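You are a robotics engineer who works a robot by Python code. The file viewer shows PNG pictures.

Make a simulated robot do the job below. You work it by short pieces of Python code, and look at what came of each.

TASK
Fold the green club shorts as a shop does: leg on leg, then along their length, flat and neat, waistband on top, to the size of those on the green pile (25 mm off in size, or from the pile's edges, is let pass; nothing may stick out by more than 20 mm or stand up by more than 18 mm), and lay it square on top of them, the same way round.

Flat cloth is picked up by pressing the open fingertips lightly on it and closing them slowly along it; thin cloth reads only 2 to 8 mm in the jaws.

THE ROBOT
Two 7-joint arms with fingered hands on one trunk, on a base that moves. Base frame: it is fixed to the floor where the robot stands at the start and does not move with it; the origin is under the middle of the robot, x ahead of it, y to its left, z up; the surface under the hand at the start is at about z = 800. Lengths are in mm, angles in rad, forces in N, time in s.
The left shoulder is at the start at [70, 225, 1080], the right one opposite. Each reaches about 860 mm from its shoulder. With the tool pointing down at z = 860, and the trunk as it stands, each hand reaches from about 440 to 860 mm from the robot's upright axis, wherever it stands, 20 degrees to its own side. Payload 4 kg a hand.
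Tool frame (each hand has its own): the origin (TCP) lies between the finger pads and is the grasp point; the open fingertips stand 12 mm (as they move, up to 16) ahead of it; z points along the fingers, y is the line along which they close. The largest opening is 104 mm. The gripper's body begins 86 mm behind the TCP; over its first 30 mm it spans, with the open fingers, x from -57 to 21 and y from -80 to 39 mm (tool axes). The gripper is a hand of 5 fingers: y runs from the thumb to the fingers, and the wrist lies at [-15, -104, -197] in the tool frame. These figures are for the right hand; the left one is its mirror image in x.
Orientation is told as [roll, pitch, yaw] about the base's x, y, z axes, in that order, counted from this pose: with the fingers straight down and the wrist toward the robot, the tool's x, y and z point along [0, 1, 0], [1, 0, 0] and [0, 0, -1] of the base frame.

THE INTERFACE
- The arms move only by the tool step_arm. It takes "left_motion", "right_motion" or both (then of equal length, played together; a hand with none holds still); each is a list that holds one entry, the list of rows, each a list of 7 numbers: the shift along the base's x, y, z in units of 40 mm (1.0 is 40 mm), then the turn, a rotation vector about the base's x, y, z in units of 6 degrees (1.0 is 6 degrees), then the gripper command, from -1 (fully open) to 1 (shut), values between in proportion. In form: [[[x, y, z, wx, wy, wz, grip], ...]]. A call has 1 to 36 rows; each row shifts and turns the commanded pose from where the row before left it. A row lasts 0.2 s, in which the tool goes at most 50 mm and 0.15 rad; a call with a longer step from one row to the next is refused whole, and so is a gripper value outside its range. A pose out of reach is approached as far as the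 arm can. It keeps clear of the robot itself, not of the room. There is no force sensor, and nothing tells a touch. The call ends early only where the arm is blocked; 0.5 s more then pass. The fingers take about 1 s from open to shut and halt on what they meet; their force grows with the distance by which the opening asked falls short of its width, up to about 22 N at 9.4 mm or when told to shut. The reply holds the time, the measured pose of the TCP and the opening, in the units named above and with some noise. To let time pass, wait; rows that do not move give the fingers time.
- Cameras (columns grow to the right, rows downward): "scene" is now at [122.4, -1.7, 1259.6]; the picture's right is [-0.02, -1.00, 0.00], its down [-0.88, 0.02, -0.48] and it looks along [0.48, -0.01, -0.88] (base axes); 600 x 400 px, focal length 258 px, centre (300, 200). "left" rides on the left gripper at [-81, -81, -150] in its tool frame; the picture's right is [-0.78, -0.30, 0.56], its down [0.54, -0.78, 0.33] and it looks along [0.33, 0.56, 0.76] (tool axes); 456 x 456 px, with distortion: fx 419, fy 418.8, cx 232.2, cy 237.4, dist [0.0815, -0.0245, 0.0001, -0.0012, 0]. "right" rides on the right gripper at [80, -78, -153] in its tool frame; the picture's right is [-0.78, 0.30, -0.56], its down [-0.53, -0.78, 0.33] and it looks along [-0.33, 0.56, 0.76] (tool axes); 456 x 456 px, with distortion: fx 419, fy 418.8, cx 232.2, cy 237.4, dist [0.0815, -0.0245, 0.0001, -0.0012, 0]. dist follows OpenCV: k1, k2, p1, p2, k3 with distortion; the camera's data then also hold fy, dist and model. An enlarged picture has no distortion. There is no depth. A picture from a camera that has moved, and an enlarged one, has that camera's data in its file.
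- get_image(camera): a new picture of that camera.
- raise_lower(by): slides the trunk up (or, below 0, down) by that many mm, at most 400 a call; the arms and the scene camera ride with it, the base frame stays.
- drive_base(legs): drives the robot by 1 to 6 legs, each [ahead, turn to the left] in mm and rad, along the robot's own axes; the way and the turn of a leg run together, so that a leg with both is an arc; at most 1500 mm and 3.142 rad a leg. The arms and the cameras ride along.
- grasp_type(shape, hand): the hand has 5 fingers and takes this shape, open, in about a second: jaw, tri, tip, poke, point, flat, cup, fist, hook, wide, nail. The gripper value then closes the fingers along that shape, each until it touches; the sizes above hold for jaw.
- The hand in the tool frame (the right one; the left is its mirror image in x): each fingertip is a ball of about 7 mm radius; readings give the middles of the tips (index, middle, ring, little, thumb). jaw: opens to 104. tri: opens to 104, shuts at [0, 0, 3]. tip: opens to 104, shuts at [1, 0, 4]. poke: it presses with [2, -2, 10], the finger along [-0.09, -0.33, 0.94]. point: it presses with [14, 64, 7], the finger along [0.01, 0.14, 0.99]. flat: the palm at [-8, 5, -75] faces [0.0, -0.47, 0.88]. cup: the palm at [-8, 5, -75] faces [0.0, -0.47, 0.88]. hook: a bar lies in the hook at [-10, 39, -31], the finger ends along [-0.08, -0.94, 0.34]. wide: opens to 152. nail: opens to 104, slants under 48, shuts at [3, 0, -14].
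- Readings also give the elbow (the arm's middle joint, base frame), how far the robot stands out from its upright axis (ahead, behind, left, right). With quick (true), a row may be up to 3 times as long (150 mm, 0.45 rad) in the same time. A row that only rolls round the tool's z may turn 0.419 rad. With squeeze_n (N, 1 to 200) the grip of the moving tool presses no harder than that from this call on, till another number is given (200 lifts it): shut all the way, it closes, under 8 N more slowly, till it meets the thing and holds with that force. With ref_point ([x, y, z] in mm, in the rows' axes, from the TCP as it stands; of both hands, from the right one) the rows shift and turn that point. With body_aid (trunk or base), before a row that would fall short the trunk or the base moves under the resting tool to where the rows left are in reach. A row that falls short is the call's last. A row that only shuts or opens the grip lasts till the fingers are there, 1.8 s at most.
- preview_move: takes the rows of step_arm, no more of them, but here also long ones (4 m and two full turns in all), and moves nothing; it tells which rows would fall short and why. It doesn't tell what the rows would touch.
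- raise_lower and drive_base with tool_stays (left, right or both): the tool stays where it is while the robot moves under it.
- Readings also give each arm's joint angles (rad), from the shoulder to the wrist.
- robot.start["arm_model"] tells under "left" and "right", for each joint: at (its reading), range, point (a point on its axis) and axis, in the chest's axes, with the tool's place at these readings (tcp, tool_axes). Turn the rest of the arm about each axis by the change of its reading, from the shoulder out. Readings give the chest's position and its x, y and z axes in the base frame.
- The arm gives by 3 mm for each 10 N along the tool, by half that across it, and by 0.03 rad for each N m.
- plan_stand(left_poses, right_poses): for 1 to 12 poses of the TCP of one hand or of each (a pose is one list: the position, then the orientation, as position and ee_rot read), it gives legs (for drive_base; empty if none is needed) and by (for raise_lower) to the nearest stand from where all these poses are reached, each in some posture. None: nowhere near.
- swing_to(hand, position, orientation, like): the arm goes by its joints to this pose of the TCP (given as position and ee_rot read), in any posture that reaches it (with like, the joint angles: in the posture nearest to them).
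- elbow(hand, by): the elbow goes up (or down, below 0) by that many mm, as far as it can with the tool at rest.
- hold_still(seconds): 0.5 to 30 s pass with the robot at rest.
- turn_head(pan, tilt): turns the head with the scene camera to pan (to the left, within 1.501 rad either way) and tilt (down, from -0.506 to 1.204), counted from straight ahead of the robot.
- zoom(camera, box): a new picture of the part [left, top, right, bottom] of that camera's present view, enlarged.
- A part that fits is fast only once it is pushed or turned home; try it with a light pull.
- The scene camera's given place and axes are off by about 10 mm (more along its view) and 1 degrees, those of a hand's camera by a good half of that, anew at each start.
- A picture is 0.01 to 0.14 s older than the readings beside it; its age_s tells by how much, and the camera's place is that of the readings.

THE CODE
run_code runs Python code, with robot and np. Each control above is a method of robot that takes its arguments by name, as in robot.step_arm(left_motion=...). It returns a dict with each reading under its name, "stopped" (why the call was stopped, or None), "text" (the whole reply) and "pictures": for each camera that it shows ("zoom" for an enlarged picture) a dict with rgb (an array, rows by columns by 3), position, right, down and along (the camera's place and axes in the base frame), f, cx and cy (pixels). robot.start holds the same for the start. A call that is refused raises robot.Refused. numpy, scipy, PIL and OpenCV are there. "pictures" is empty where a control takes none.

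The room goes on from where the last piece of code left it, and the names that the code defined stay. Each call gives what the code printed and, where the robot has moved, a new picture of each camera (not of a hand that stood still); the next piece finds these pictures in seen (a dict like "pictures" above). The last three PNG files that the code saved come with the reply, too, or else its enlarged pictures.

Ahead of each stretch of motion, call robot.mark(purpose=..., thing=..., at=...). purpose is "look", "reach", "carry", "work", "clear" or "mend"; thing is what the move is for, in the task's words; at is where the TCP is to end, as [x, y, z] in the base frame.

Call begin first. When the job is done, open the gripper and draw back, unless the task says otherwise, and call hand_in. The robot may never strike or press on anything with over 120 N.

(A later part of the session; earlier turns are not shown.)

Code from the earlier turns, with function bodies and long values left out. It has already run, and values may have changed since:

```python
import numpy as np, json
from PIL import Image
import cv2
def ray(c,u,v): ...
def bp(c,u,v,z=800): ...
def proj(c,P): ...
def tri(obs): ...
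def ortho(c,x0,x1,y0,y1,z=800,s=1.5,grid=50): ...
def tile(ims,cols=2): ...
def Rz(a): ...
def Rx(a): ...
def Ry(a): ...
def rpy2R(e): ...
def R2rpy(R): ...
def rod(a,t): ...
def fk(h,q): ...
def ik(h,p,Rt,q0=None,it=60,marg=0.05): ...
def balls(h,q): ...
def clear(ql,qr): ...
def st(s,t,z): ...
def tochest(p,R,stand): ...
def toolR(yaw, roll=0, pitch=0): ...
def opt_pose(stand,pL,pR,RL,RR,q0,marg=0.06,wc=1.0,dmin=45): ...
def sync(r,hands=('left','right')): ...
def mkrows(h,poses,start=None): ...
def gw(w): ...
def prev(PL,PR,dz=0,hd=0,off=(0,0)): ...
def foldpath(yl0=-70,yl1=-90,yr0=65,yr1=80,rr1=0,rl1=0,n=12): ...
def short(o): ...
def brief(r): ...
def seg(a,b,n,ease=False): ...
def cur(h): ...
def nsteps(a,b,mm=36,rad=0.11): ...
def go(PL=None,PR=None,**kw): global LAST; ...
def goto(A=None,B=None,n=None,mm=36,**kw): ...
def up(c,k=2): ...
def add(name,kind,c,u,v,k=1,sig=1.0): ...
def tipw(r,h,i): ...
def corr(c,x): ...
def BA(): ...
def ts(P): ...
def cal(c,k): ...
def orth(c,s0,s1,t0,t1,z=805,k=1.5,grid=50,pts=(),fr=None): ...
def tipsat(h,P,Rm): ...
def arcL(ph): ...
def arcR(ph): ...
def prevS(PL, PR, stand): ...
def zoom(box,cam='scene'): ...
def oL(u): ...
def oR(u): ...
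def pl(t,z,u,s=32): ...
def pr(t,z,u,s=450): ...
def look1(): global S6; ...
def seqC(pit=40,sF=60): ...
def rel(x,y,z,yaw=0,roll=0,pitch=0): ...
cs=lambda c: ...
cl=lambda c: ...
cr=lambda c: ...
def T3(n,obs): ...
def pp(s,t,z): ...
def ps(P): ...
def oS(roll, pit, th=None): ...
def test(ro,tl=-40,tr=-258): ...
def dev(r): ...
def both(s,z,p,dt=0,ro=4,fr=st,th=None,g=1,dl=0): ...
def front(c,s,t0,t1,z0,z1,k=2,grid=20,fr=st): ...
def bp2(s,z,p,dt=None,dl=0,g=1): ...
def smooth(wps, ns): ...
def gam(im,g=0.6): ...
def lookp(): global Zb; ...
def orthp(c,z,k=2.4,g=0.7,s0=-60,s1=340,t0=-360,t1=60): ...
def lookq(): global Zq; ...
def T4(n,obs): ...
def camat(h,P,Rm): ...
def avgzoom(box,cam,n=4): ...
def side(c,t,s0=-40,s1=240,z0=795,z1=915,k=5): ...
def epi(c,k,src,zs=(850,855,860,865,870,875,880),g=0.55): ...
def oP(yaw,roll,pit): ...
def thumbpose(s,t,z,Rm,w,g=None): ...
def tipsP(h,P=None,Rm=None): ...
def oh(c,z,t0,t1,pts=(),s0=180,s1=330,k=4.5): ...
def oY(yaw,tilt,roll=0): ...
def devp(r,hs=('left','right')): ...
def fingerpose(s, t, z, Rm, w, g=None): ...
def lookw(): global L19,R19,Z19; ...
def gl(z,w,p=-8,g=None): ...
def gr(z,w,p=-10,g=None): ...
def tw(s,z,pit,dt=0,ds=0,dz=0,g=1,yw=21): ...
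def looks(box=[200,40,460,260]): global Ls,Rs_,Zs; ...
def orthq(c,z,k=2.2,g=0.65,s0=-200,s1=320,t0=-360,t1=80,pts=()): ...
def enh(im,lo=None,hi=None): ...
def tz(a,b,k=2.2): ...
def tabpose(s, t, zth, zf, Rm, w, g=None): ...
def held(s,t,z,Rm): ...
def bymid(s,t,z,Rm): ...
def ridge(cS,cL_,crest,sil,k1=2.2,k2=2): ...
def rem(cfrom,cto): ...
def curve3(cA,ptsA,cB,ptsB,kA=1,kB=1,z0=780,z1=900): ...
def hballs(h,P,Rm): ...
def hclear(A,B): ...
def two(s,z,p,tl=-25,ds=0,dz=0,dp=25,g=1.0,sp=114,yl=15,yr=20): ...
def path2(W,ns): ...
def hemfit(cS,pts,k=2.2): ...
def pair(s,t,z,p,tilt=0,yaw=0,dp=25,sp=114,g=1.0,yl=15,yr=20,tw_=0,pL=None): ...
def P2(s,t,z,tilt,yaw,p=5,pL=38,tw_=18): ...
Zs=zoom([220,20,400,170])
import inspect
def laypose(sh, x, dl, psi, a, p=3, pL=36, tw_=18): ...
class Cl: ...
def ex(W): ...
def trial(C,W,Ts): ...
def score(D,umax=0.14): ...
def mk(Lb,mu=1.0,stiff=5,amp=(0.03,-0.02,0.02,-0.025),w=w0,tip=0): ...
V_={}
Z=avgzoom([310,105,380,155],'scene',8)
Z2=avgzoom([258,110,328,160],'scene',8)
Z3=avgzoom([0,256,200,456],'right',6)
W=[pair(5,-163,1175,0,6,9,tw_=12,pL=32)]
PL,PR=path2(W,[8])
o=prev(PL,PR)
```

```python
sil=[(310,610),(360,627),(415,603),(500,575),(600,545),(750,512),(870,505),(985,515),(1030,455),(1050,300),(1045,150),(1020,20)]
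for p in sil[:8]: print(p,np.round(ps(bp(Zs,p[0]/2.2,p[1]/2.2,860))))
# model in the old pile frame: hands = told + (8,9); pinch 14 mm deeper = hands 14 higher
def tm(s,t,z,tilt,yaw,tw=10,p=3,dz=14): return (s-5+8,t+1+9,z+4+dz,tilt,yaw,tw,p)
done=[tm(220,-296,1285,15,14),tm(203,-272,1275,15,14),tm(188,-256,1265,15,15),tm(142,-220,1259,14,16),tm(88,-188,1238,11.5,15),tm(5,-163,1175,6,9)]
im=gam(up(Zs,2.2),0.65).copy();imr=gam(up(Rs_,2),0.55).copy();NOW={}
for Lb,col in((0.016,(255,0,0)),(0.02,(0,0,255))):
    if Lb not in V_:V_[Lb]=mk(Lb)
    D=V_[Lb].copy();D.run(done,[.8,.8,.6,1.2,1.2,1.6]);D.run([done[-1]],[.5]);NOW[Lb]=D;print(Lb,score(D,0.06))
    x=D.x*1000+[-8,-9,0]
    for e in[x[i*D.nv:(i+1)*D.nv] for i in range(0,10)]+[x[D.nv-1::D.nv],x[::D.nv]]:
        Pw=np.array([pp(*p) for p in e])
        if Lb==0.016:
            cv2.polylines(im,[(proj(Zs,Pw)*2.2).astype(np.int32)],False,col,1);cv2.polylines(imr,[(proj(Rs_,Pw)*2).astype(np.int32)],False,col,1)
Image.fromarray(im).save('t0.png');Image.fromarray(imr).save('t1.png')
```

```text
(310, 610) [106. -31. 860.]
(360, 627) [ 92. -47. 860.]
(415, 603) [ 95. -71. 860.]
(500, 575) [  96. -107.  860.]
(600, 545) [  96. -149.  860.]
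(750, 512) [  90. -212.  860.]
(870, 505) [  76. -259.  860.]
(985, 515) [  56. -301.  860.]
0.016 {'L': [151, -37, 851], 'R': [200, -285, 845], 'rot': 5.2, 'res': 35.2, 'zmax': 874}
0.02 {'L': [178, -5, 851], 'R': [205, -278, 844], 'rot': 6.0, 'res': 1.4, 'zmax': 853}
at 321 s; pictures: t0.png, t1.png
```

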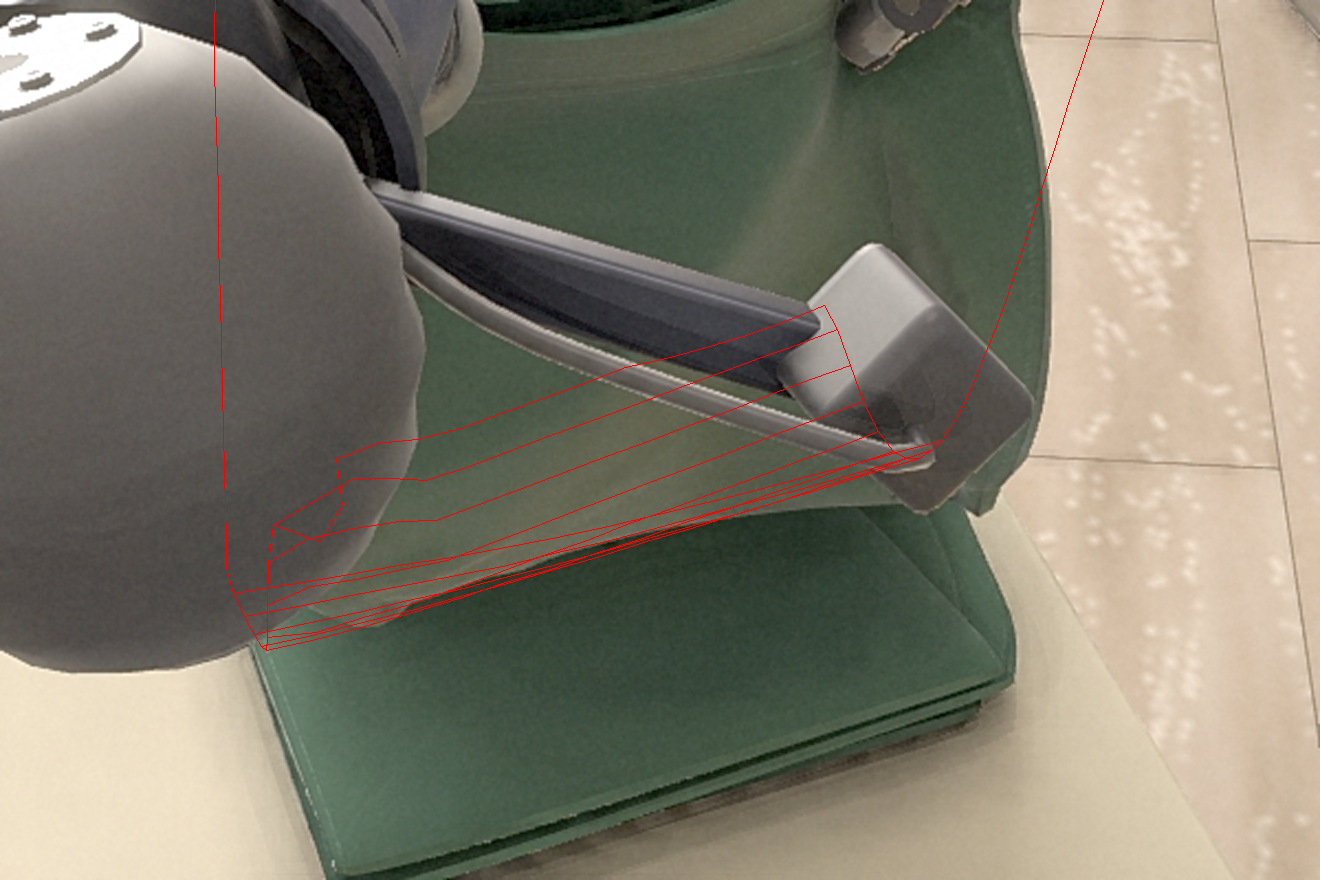

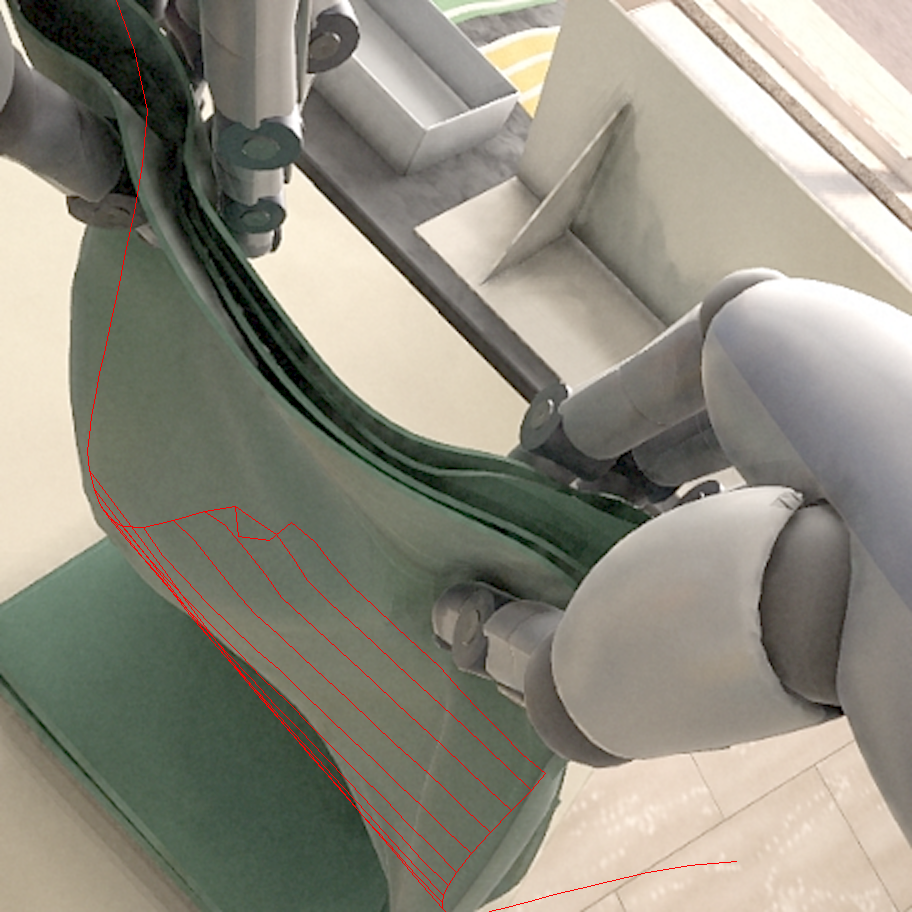

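```python
W=[pair(-50,-154,1120,-3,2.5,4,tw_=5,pL=25),pair(-90,-150,1072,-5,0,0,tw_=0,pL=20)]
PL,PR=path2(W,[5,5])
print(min(hclear(a,b)[0] for a,b in zip(PL,PR)))
o=prev(PL,PR);print(short(o))
if 'every row' in o['text']:
    r=go(PL,PR);brief(r)
    looks([225,95,405,225])
```

```text
31
left hand would fall short: row 10 (row 10: the arm would meet the robot's body; short by 6.0 mm and 0.017 rad; the last pose is in reach with the trunk moved by -200.0 m
at 321 s; pictures: scene
```

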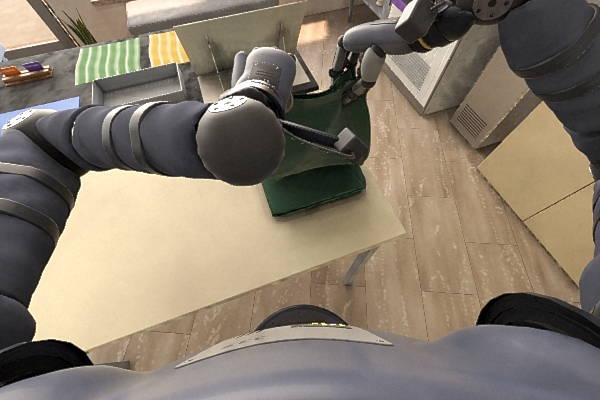

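```python
ok=None
for s,p,pL in((-90,-10,15),(-90,-13,12),(-84,-8,17),(-80,-8,17)):
    W=[pair(-50,-154,1120,p/2,2.5,4,tw_=5,pL=(32+pL)/2),pair(s,-150,1074,p,0,0,tw_=0,pL=pL)]
    PL,PR=path2(W,[5,5]);o=prev(PL,PR);hc=min(hclear(a,b)[0] for a,b in zip(PL,PR));print(s,p,pL,hc,short(o))
    if 'every row' in o['text'] and hc>=15: ok=1;break
if ok:
    r=go(PL,PR);brief(r)
    looks([225,95,405,225])
```

```text
-90 -10 15 31 every row is in reach
t 324.0 stop None base [-174.0, -214.6, -0.594] chest [-175.3, -217.1, 1302.3]
  left [102.8, -423.2, 1078.1] [-0.007, -0.279, -0.611] w 0.0 tips [[-7.5, 7.0, 5.3], [10.8, 5.4, 5.4], [27.6, -0.2, 1.4], [43.1, 2.1, -12.3], [-0.7, -9.6, 4.6]] q [1.614, 0.047, -1.866, 2.433, 0.714, -2.012, 2.304] el [280.0, -256.0, 1311.0]
  right [65.4, -531.4, 1078.1] [0.145, 0.129, 0.012] w 2.7 tips [[8.0, 10.7, 4.7], [-11.9, 8.3, 4.3], [-28.7, 3.1, 0.1], [-41.9, 5.5, -11.5], [2.0, -3.3, 1.2]] q [0.883, 0.946, -0.883, 2.412, 1.148, -1.433, 0.724] el [-249.0, -750.0, 1182.0]
at 324 s; pictures: scene, right, left, t0.png, t1.png
```

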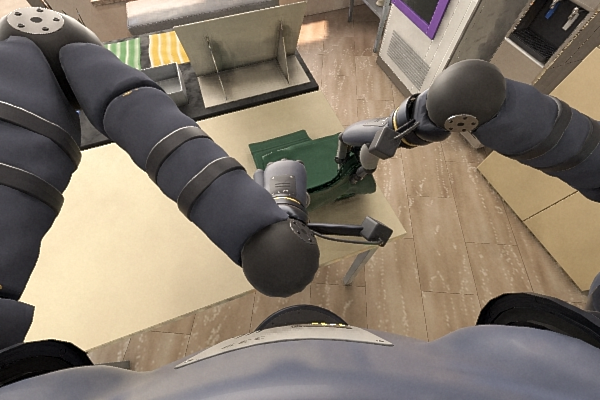

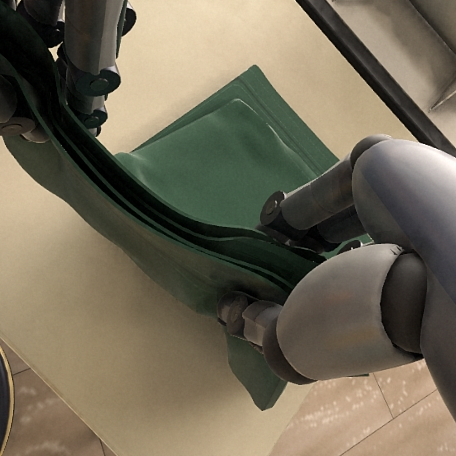

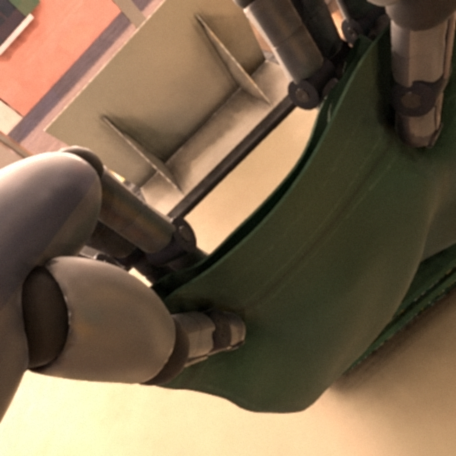

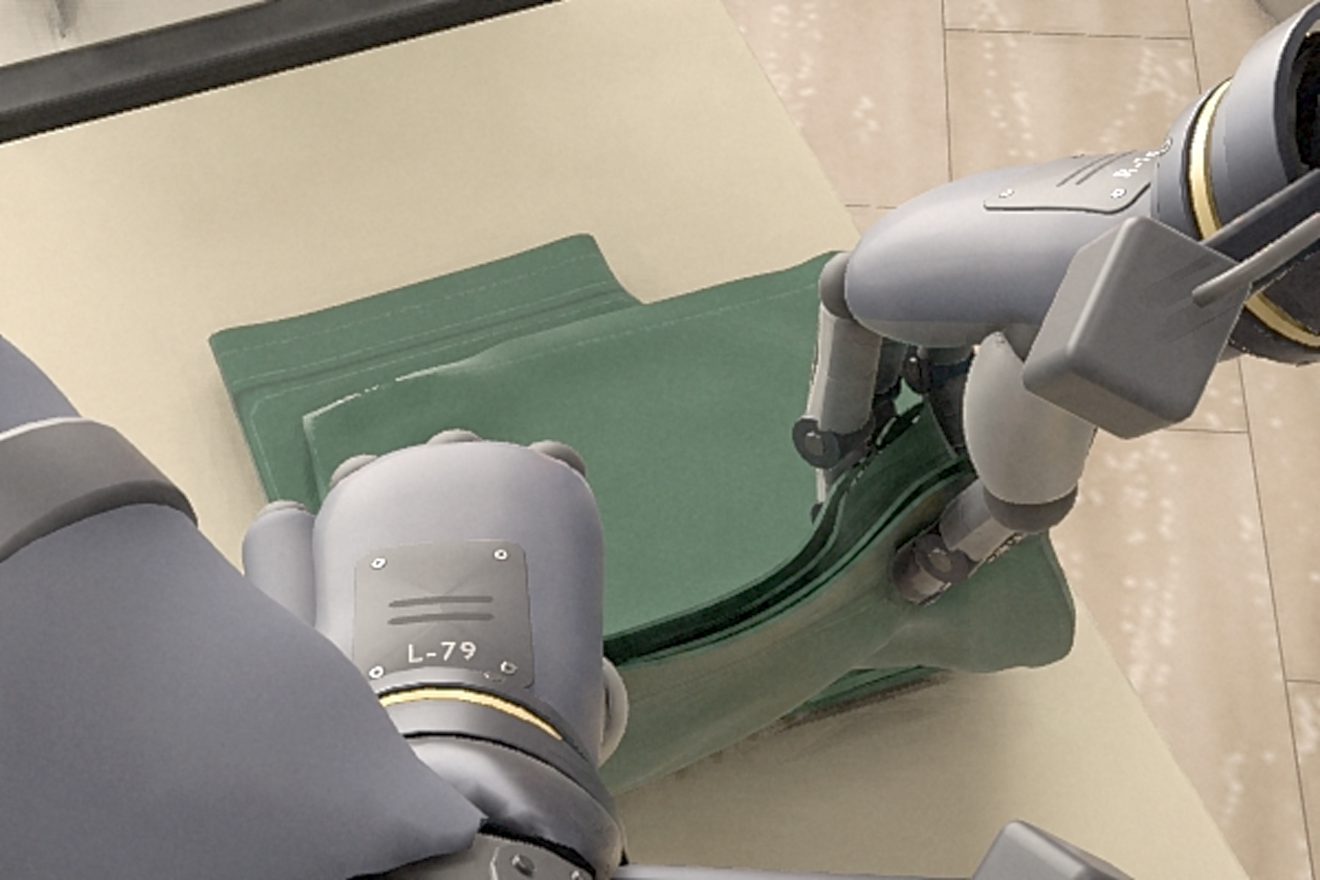

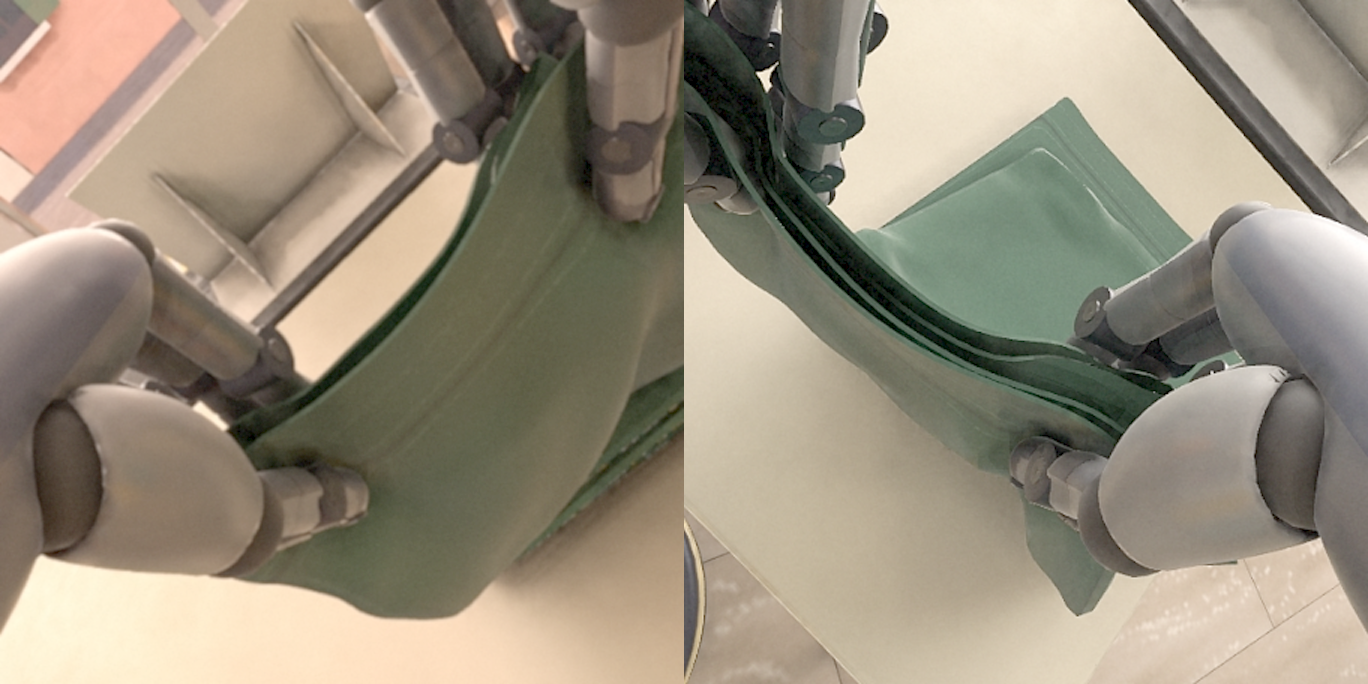

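```python
Z=avgzoom([240,115,360,195],'scene',8)
Image.fromarray(gam(up(Z,2.2),0.6)).save('t0.png')
Zr=avgzoom([100,50,350,300],'right',8)
Image.fromarray(gam(up(Zr,2.2),0.6)).save('t1.png')
Image.fromarray(tile([orthq(Zs,853,k=1.9,s0=-100,s1=300,t0=-360,t1=40),orthq(Rs_,853,k=1.9,s0=-100,s1=300,t0=-360,t1=40)])).save('t2.png')
```

```text
at 324 s; pictures: t0.png, t1.png, t2.png
```

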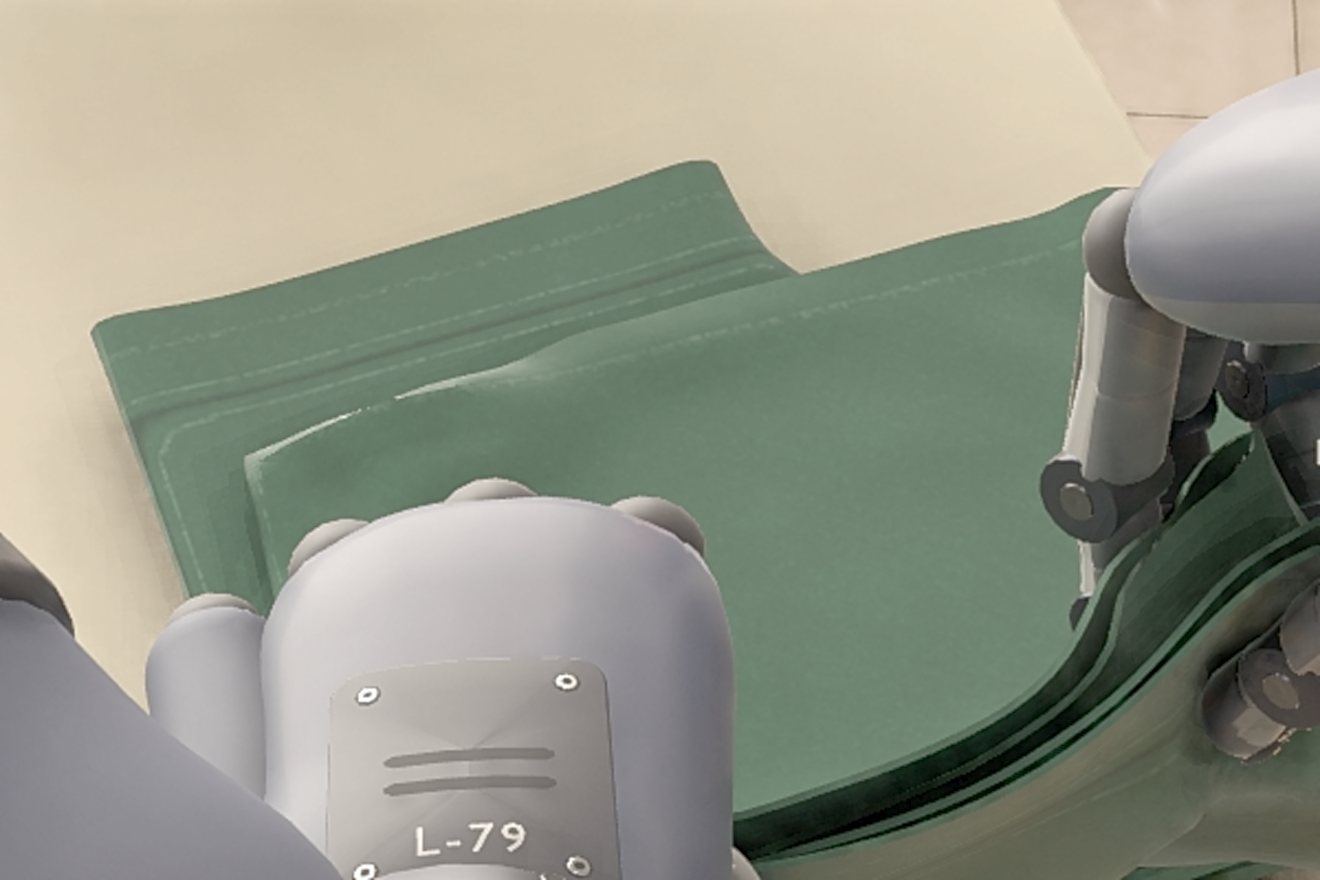

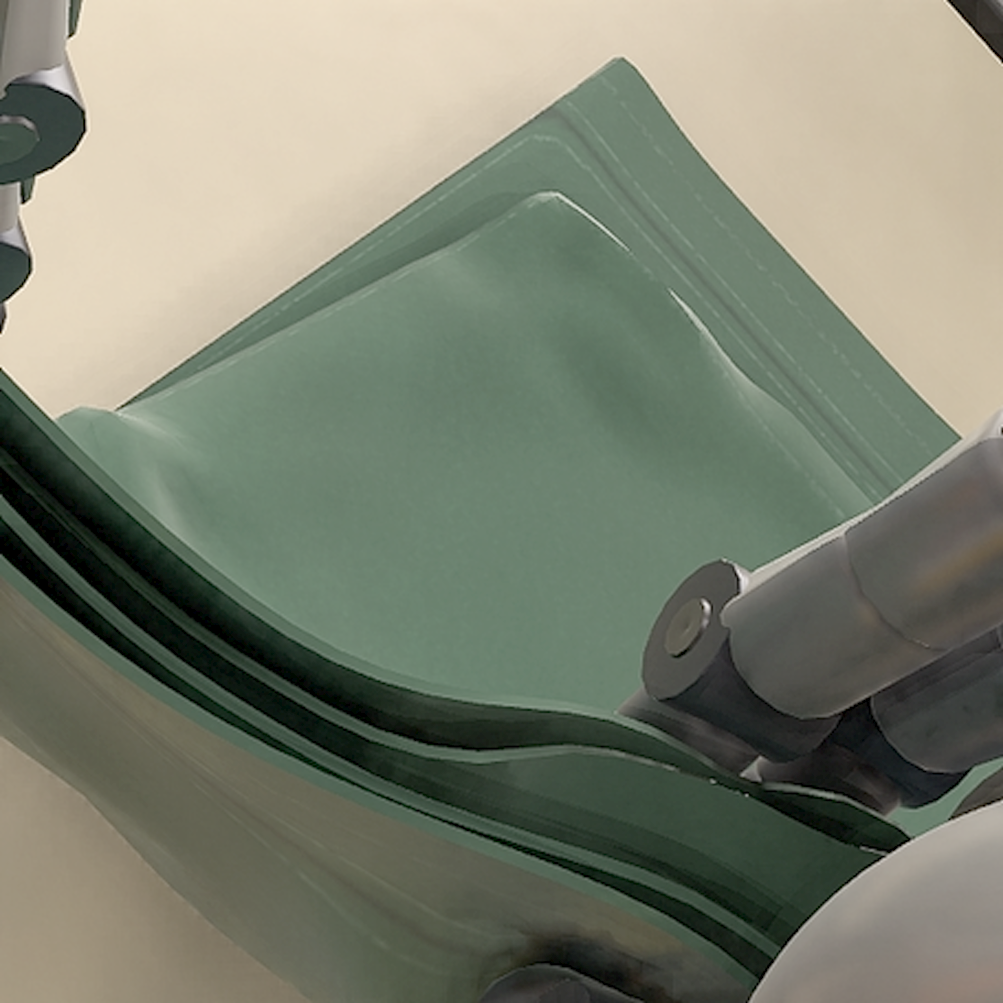

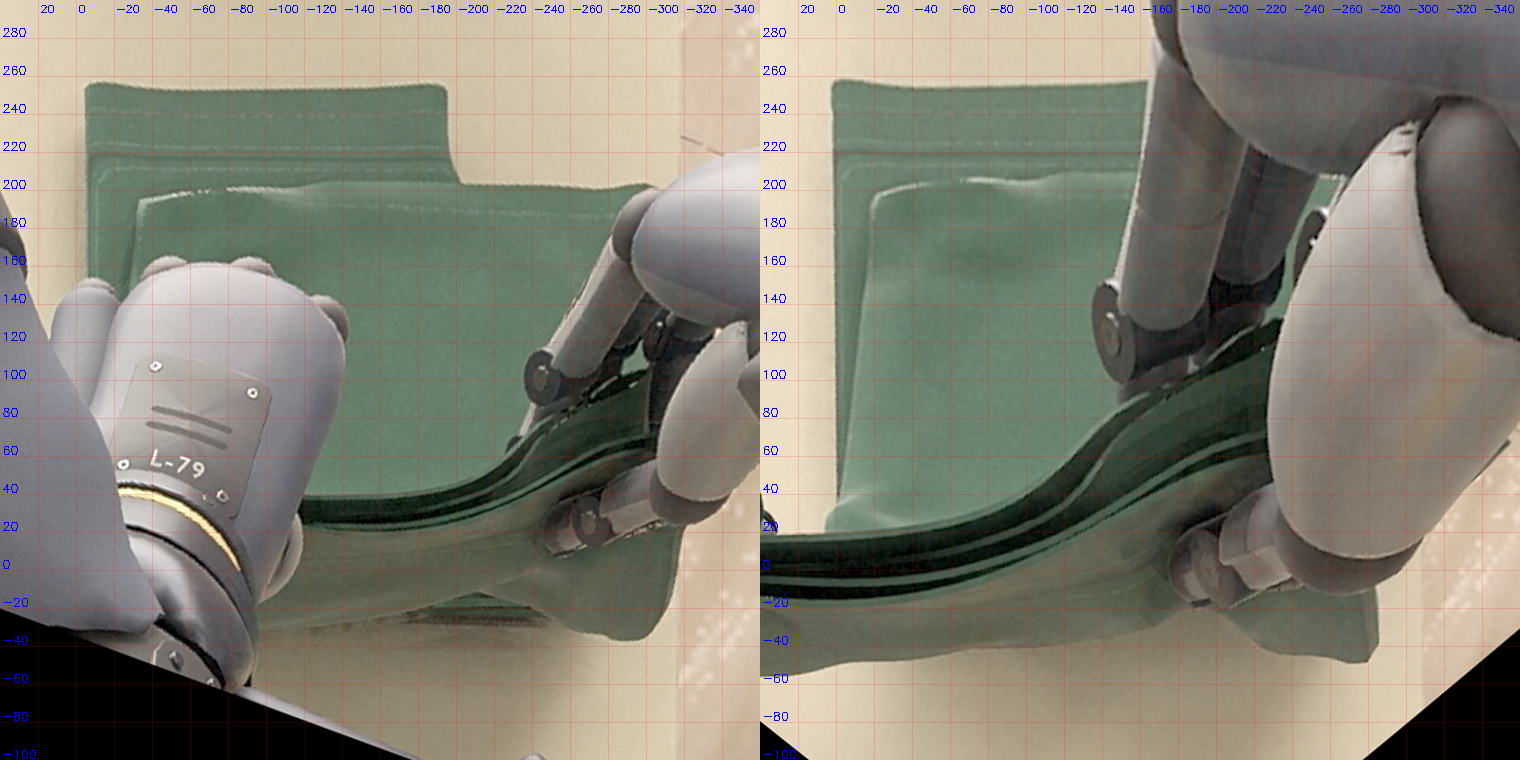

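```python
W=[pair(-94,-152,1092,-10,0,1,tw_=0,pL=15)]
PL,PR=path2(W,[4]);o=prev(PL,PR);print(short(o))
if 'every row' in o['text']:
    robot.mark(purpose='work',thing='green club shorts',at=[float(x) for x in PR[-1][0]])
    r=go(PL,PR);brief(r)
    looks([225,95,405,225])
    Image.fromarray(tile([orthq(Zs,853,k=1.9,s0=-100,s1=300,t0=-360,t1=40),orthq(Rs_,853,k=1.9,s0=-100,s1=300,t0=-360,t1=40)])).save('t2.png')
```

```text
every row is in reach
t 325.2 stop None base [-174.0, -214.6, -0.594] chest [-175.4, -217.1, 1301.3]
  left [100.4, -424.3, 1096.2] [-0.009, -0.281, -0.628] w 0.0 tips [[-7.5, 7.0, 5.3], [10.8, 5.4, 5.4], [27.6, -0.2, 1.4], [43.1, 2.1, -12.3], [-0.7, -9.6, 4.6]] q [1.761, 0.024, -1.861, 2.45, 0.836, -1.927, 2.368] el [272.0, -260.0, 1358.0]
  right [61.7, -532.3, 1095.9] [0.141, 0.129, -0.005] w 2.7 tips [[8.0, 10.7, 4.7], [-11.9, 8.3, 4.3], [-28.7, 3.1, 0.1], [-41.9, 5.5, -11.5], [2.0, -3.3, 1.2]] q [0.929, 0.946, -0.855, 2.429, 1.199, -1.478, 0.757] el [-245.0, -753.0, 1189.0]
at 325 s; pictures: scene, right, left, t0.png, t1.png, t2.png
```

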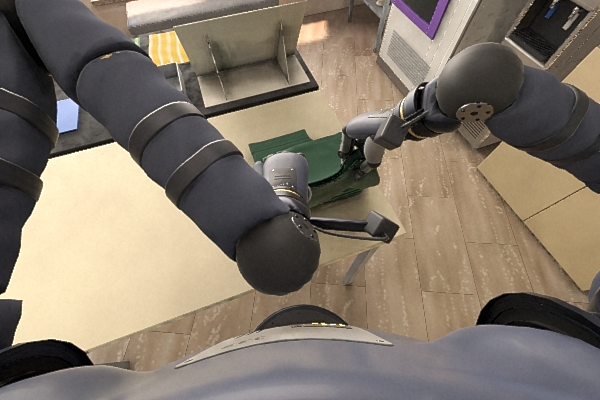

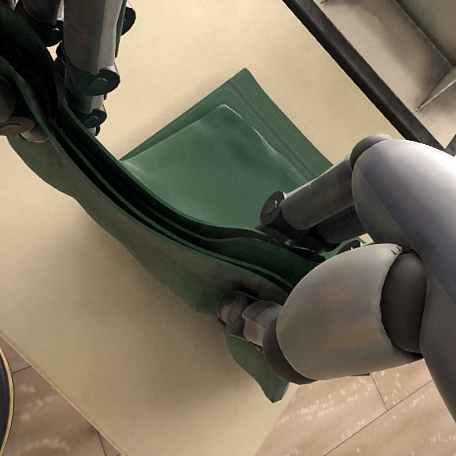

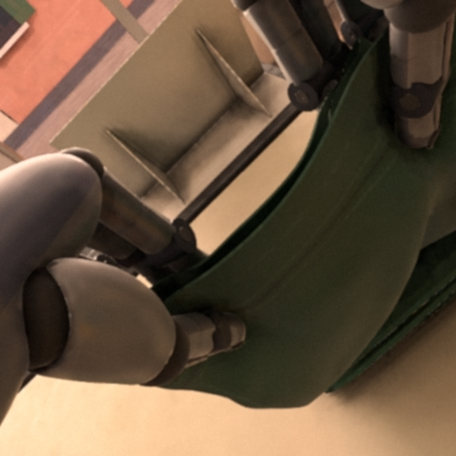

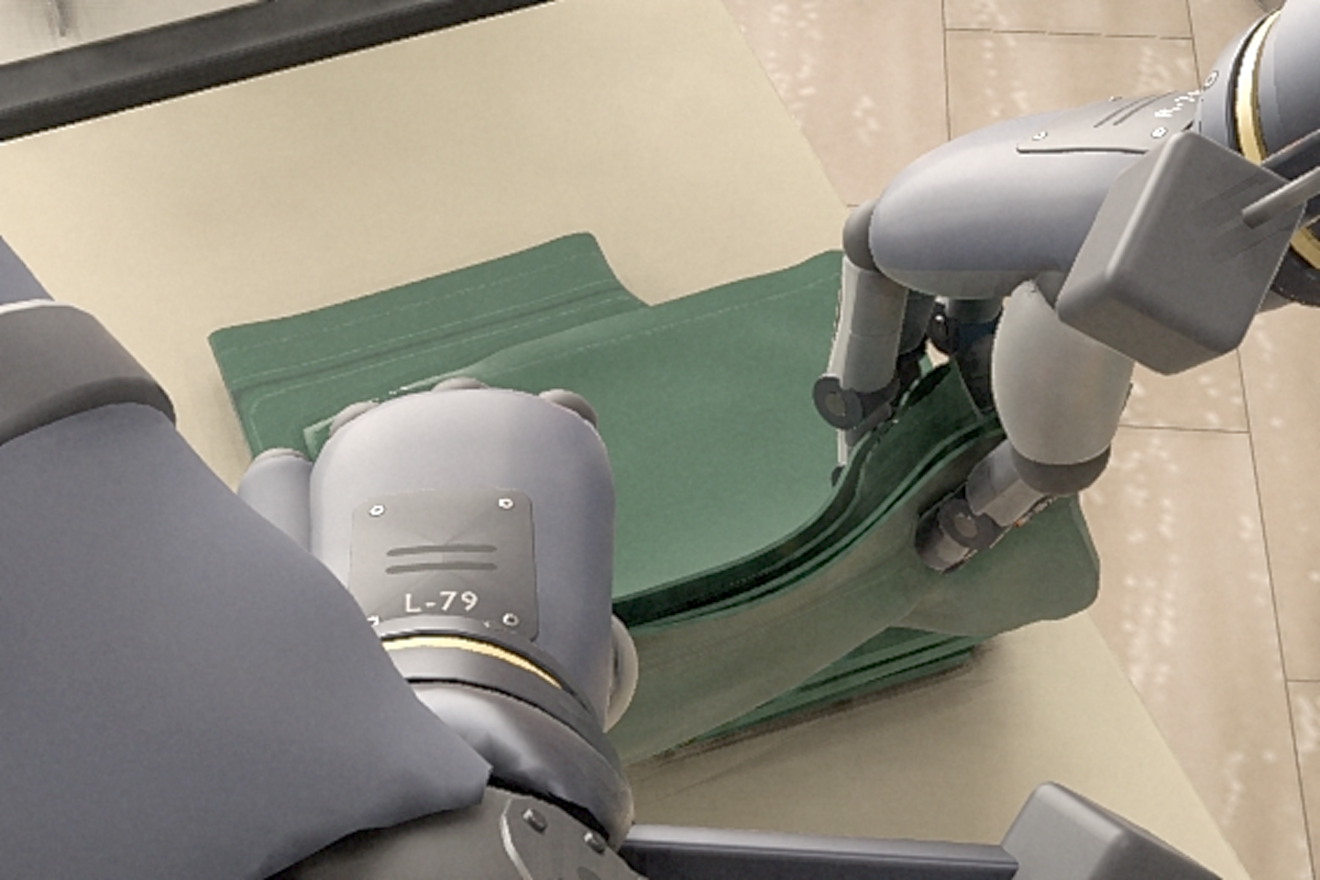

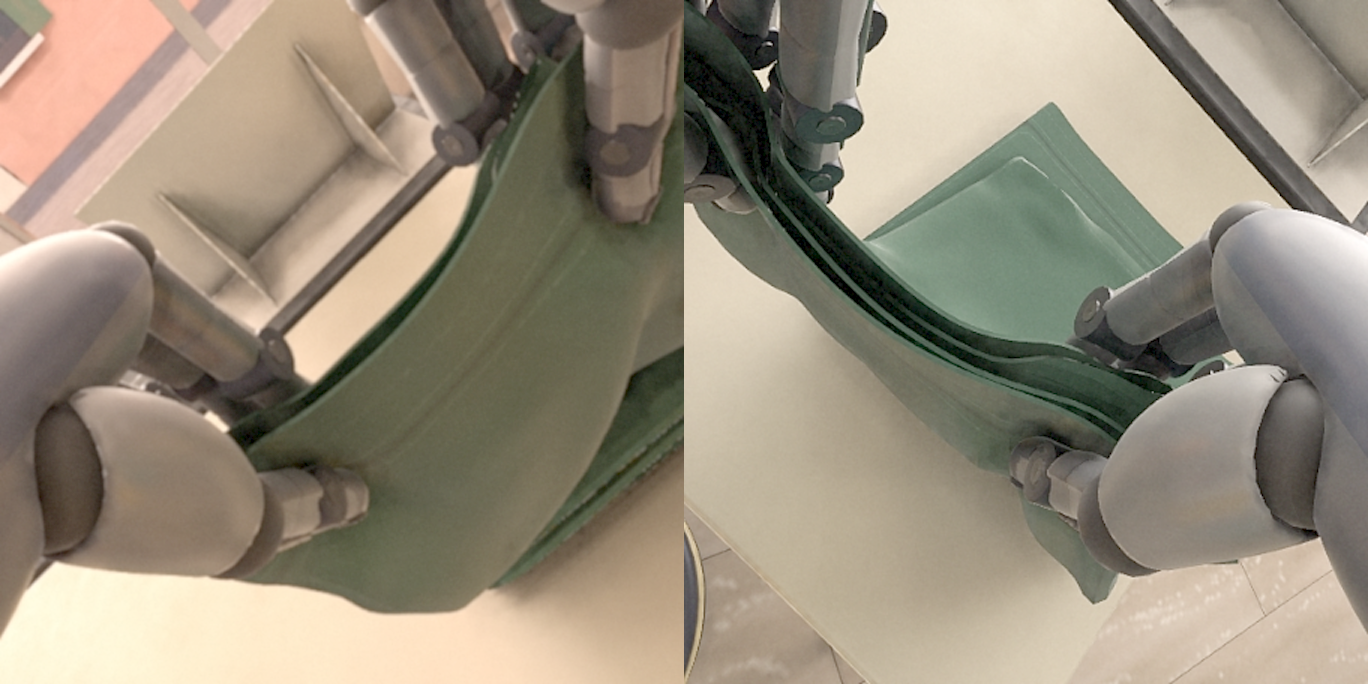

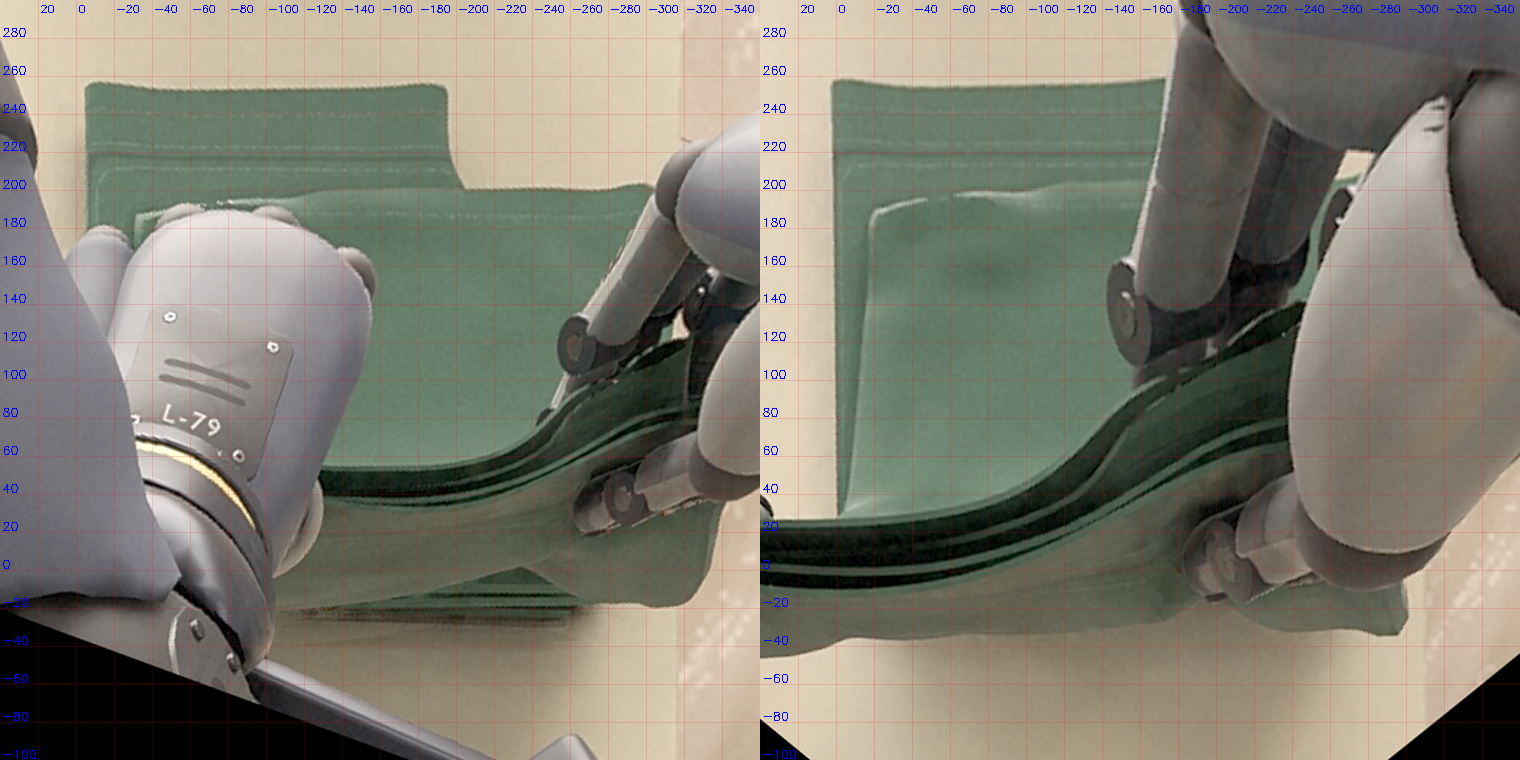

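```python
def closeW(p,pL,yr,yl):
    return [pair(-55,-149,1088,-10,0,0,pL=15,yr=(20+yr)/2,yl=15),pair(5,-147,1068,-12,0,0,pL=12,yr=yr,yl=yl),pair(105,-146,980,(p-12)/2,0,0,pL=(pL+12)/2,yr=yr,yl=yl),pair(170,-146,920,p,0,0,pL=pL,yr=yr,yl=yl),pair(215,-146,878,p,0,0,pL=pL,yr=yr,yl=yl)]
for p,pL,yr,yl in((-35,-10,10,10),(-30,-5,10,10),(-25,0,10,10),(-25,0,15,15),(-15,10,15,15)):
    PL,PR=path2(closeW(p,pL,yr,yl),[3,4,8,6,6]);o=prev(PL,PR);print(p,pL,yr,yl,min(hclear(a,b)[0] for a,b in zip(PL,PR)),short(o))
    print(np.round(tipsP('right',PR[-1][0],PR[-1][1])).tolist());print(np.round(tipsP('left',PL[-1][0],PL[-1][1])).tolist())
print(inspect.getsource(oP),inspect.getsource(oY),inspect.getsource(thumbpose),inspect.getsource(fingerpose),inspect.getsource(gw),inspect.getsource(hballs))
```

```text
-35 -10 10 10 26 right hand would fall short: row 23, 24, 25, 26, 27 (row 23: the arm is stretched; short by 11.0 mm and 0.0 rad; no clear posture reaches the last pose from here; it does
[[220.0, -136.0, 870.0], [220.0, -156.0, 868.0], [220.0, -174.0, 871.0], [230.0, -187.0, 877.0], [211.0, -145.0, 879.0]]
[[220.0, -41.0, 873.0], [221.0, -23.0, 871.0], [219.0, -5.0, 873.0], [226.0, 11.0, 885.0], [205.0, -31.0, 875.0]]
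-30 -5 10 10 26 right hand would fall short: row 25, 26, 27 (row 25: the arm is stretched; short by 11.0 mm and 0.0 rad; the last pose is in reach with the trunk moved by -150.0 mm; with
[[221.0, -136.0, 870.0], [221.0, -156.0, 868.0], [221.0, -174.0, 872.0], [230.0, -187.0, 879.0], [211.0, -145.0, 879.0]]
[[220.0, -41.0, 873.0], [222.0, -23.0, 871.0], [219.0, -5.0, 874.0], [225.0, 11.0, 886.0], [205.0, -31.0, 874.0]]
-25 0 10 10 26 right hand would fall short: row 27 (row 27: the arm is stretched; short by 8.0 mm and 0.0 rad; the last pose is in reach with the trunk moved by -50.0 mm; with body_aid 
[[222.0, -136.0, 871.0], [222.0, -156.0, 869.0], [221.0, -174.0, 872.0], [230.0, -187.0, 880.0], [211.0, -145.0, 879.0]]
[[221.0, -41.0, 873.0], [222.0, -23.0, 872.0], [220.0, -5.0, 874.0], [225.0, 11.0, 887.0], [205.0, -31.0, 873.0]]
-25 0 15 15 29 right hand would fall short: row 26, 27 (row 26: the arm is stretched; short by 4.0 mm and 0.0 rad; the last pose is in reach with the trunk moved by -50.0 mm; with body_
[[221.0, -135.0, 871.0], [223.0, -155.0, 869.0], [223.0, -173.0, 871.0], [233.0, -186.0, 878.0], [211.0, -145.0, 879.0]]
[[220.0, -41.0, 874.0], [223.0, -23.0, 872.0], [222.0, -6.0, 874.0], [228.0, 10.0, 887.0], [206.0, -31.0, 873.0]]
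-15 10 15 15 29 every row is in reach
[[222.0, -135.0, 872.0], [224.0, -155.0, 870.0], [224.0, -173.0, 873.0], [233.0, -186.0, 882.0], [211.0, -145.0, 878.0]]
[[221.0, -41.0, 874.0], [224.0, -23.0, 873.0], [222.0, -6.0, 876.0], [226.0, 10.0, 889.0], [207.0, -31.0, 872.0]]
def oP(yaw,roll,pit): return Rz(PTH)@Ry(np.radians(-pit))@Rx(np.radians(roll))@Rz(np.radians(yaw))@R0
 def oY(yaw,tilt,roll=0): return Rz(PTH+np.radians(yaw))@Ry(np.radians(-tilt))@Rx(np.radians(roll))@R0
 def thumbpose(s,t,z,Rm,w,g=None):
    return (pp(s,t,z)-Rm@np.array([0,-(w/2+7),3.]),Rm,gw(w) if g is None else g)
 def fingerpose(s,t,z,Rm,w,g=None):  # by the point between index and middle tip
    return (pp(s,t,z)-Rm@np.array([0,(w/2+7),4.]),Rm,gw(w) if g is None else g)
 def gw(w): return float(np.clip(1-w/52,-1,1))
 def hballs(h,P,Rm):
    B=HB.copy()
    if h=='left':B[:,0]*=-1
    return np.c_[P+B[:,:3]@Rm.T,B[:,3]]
at 326 s; pictures: scene
```

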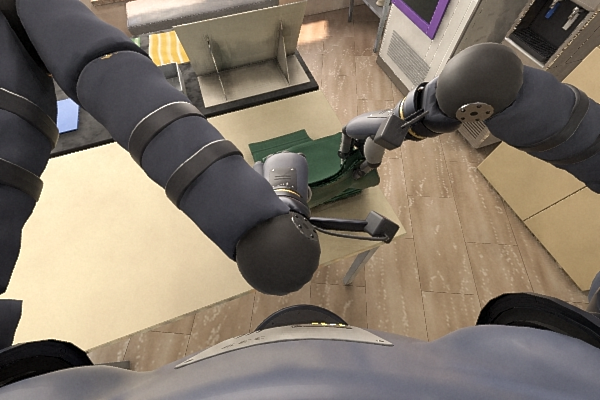

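```python
W=closeW(-25,0,12,12)
PL,PR=path2(W[:3],[3,4,9]);o=prev(PL,PR);print(short(o))
if 'every row' in o['text']:
    robot.mark(purpose='work',thing='green club shorts',at=[float(x) for x in W[-1][1][0]])
    r=go(PL,PR);brief(r)
    looks([225,95,405,225])
    Image.fromarray(tile([orthq(Zs,853,k=1.9,s0=-100,s1=300,t0=-360,t1=40),orthq(Rs_,853,k=1.9,s0=-100,s1=300,t0=-360,t1=40)])).save('t2.png')
```

```text
every row is in reach
t 329.3 stop None base [-174.0, -214.6, -0.594] chest [-175.1, -217.2, 1302.5]
  left [289.1, -484.5, 984.1] [-0.059, -0.124, -0.553] w 0.0 tips [[-7.5, 7.0, 5.3], [10.8, 5.4, 5.4], [27.6, -0.2, 1.4], [43.1, 2.1, -12.3], [-0.7, -9.6, 4.6]] q [1.637, 0.382, -2.093, 1.927, 0.602, -1.203, 1.984] el [327.0, -155.0, 1313.0]
  right [251.7, -592.5, 983.6] [0.154, 0.295, -0.117] w 2.7 tips [[8.0, 10.7, 4.7], [-11.9, 8.3, 4.3], [-28.7, 3.1, 0.1], [-41.9, 5.5, -11.5], [2.0, -3.3, 1.2]] q [1.025, 0.463, -1.068, 1.504, 1.042, -1.372, 0.466] el [-98.0, -699.0, 1153.0]
at 329 s; pictures: scene, right, left, t0.png, t1.png, t2.png
```

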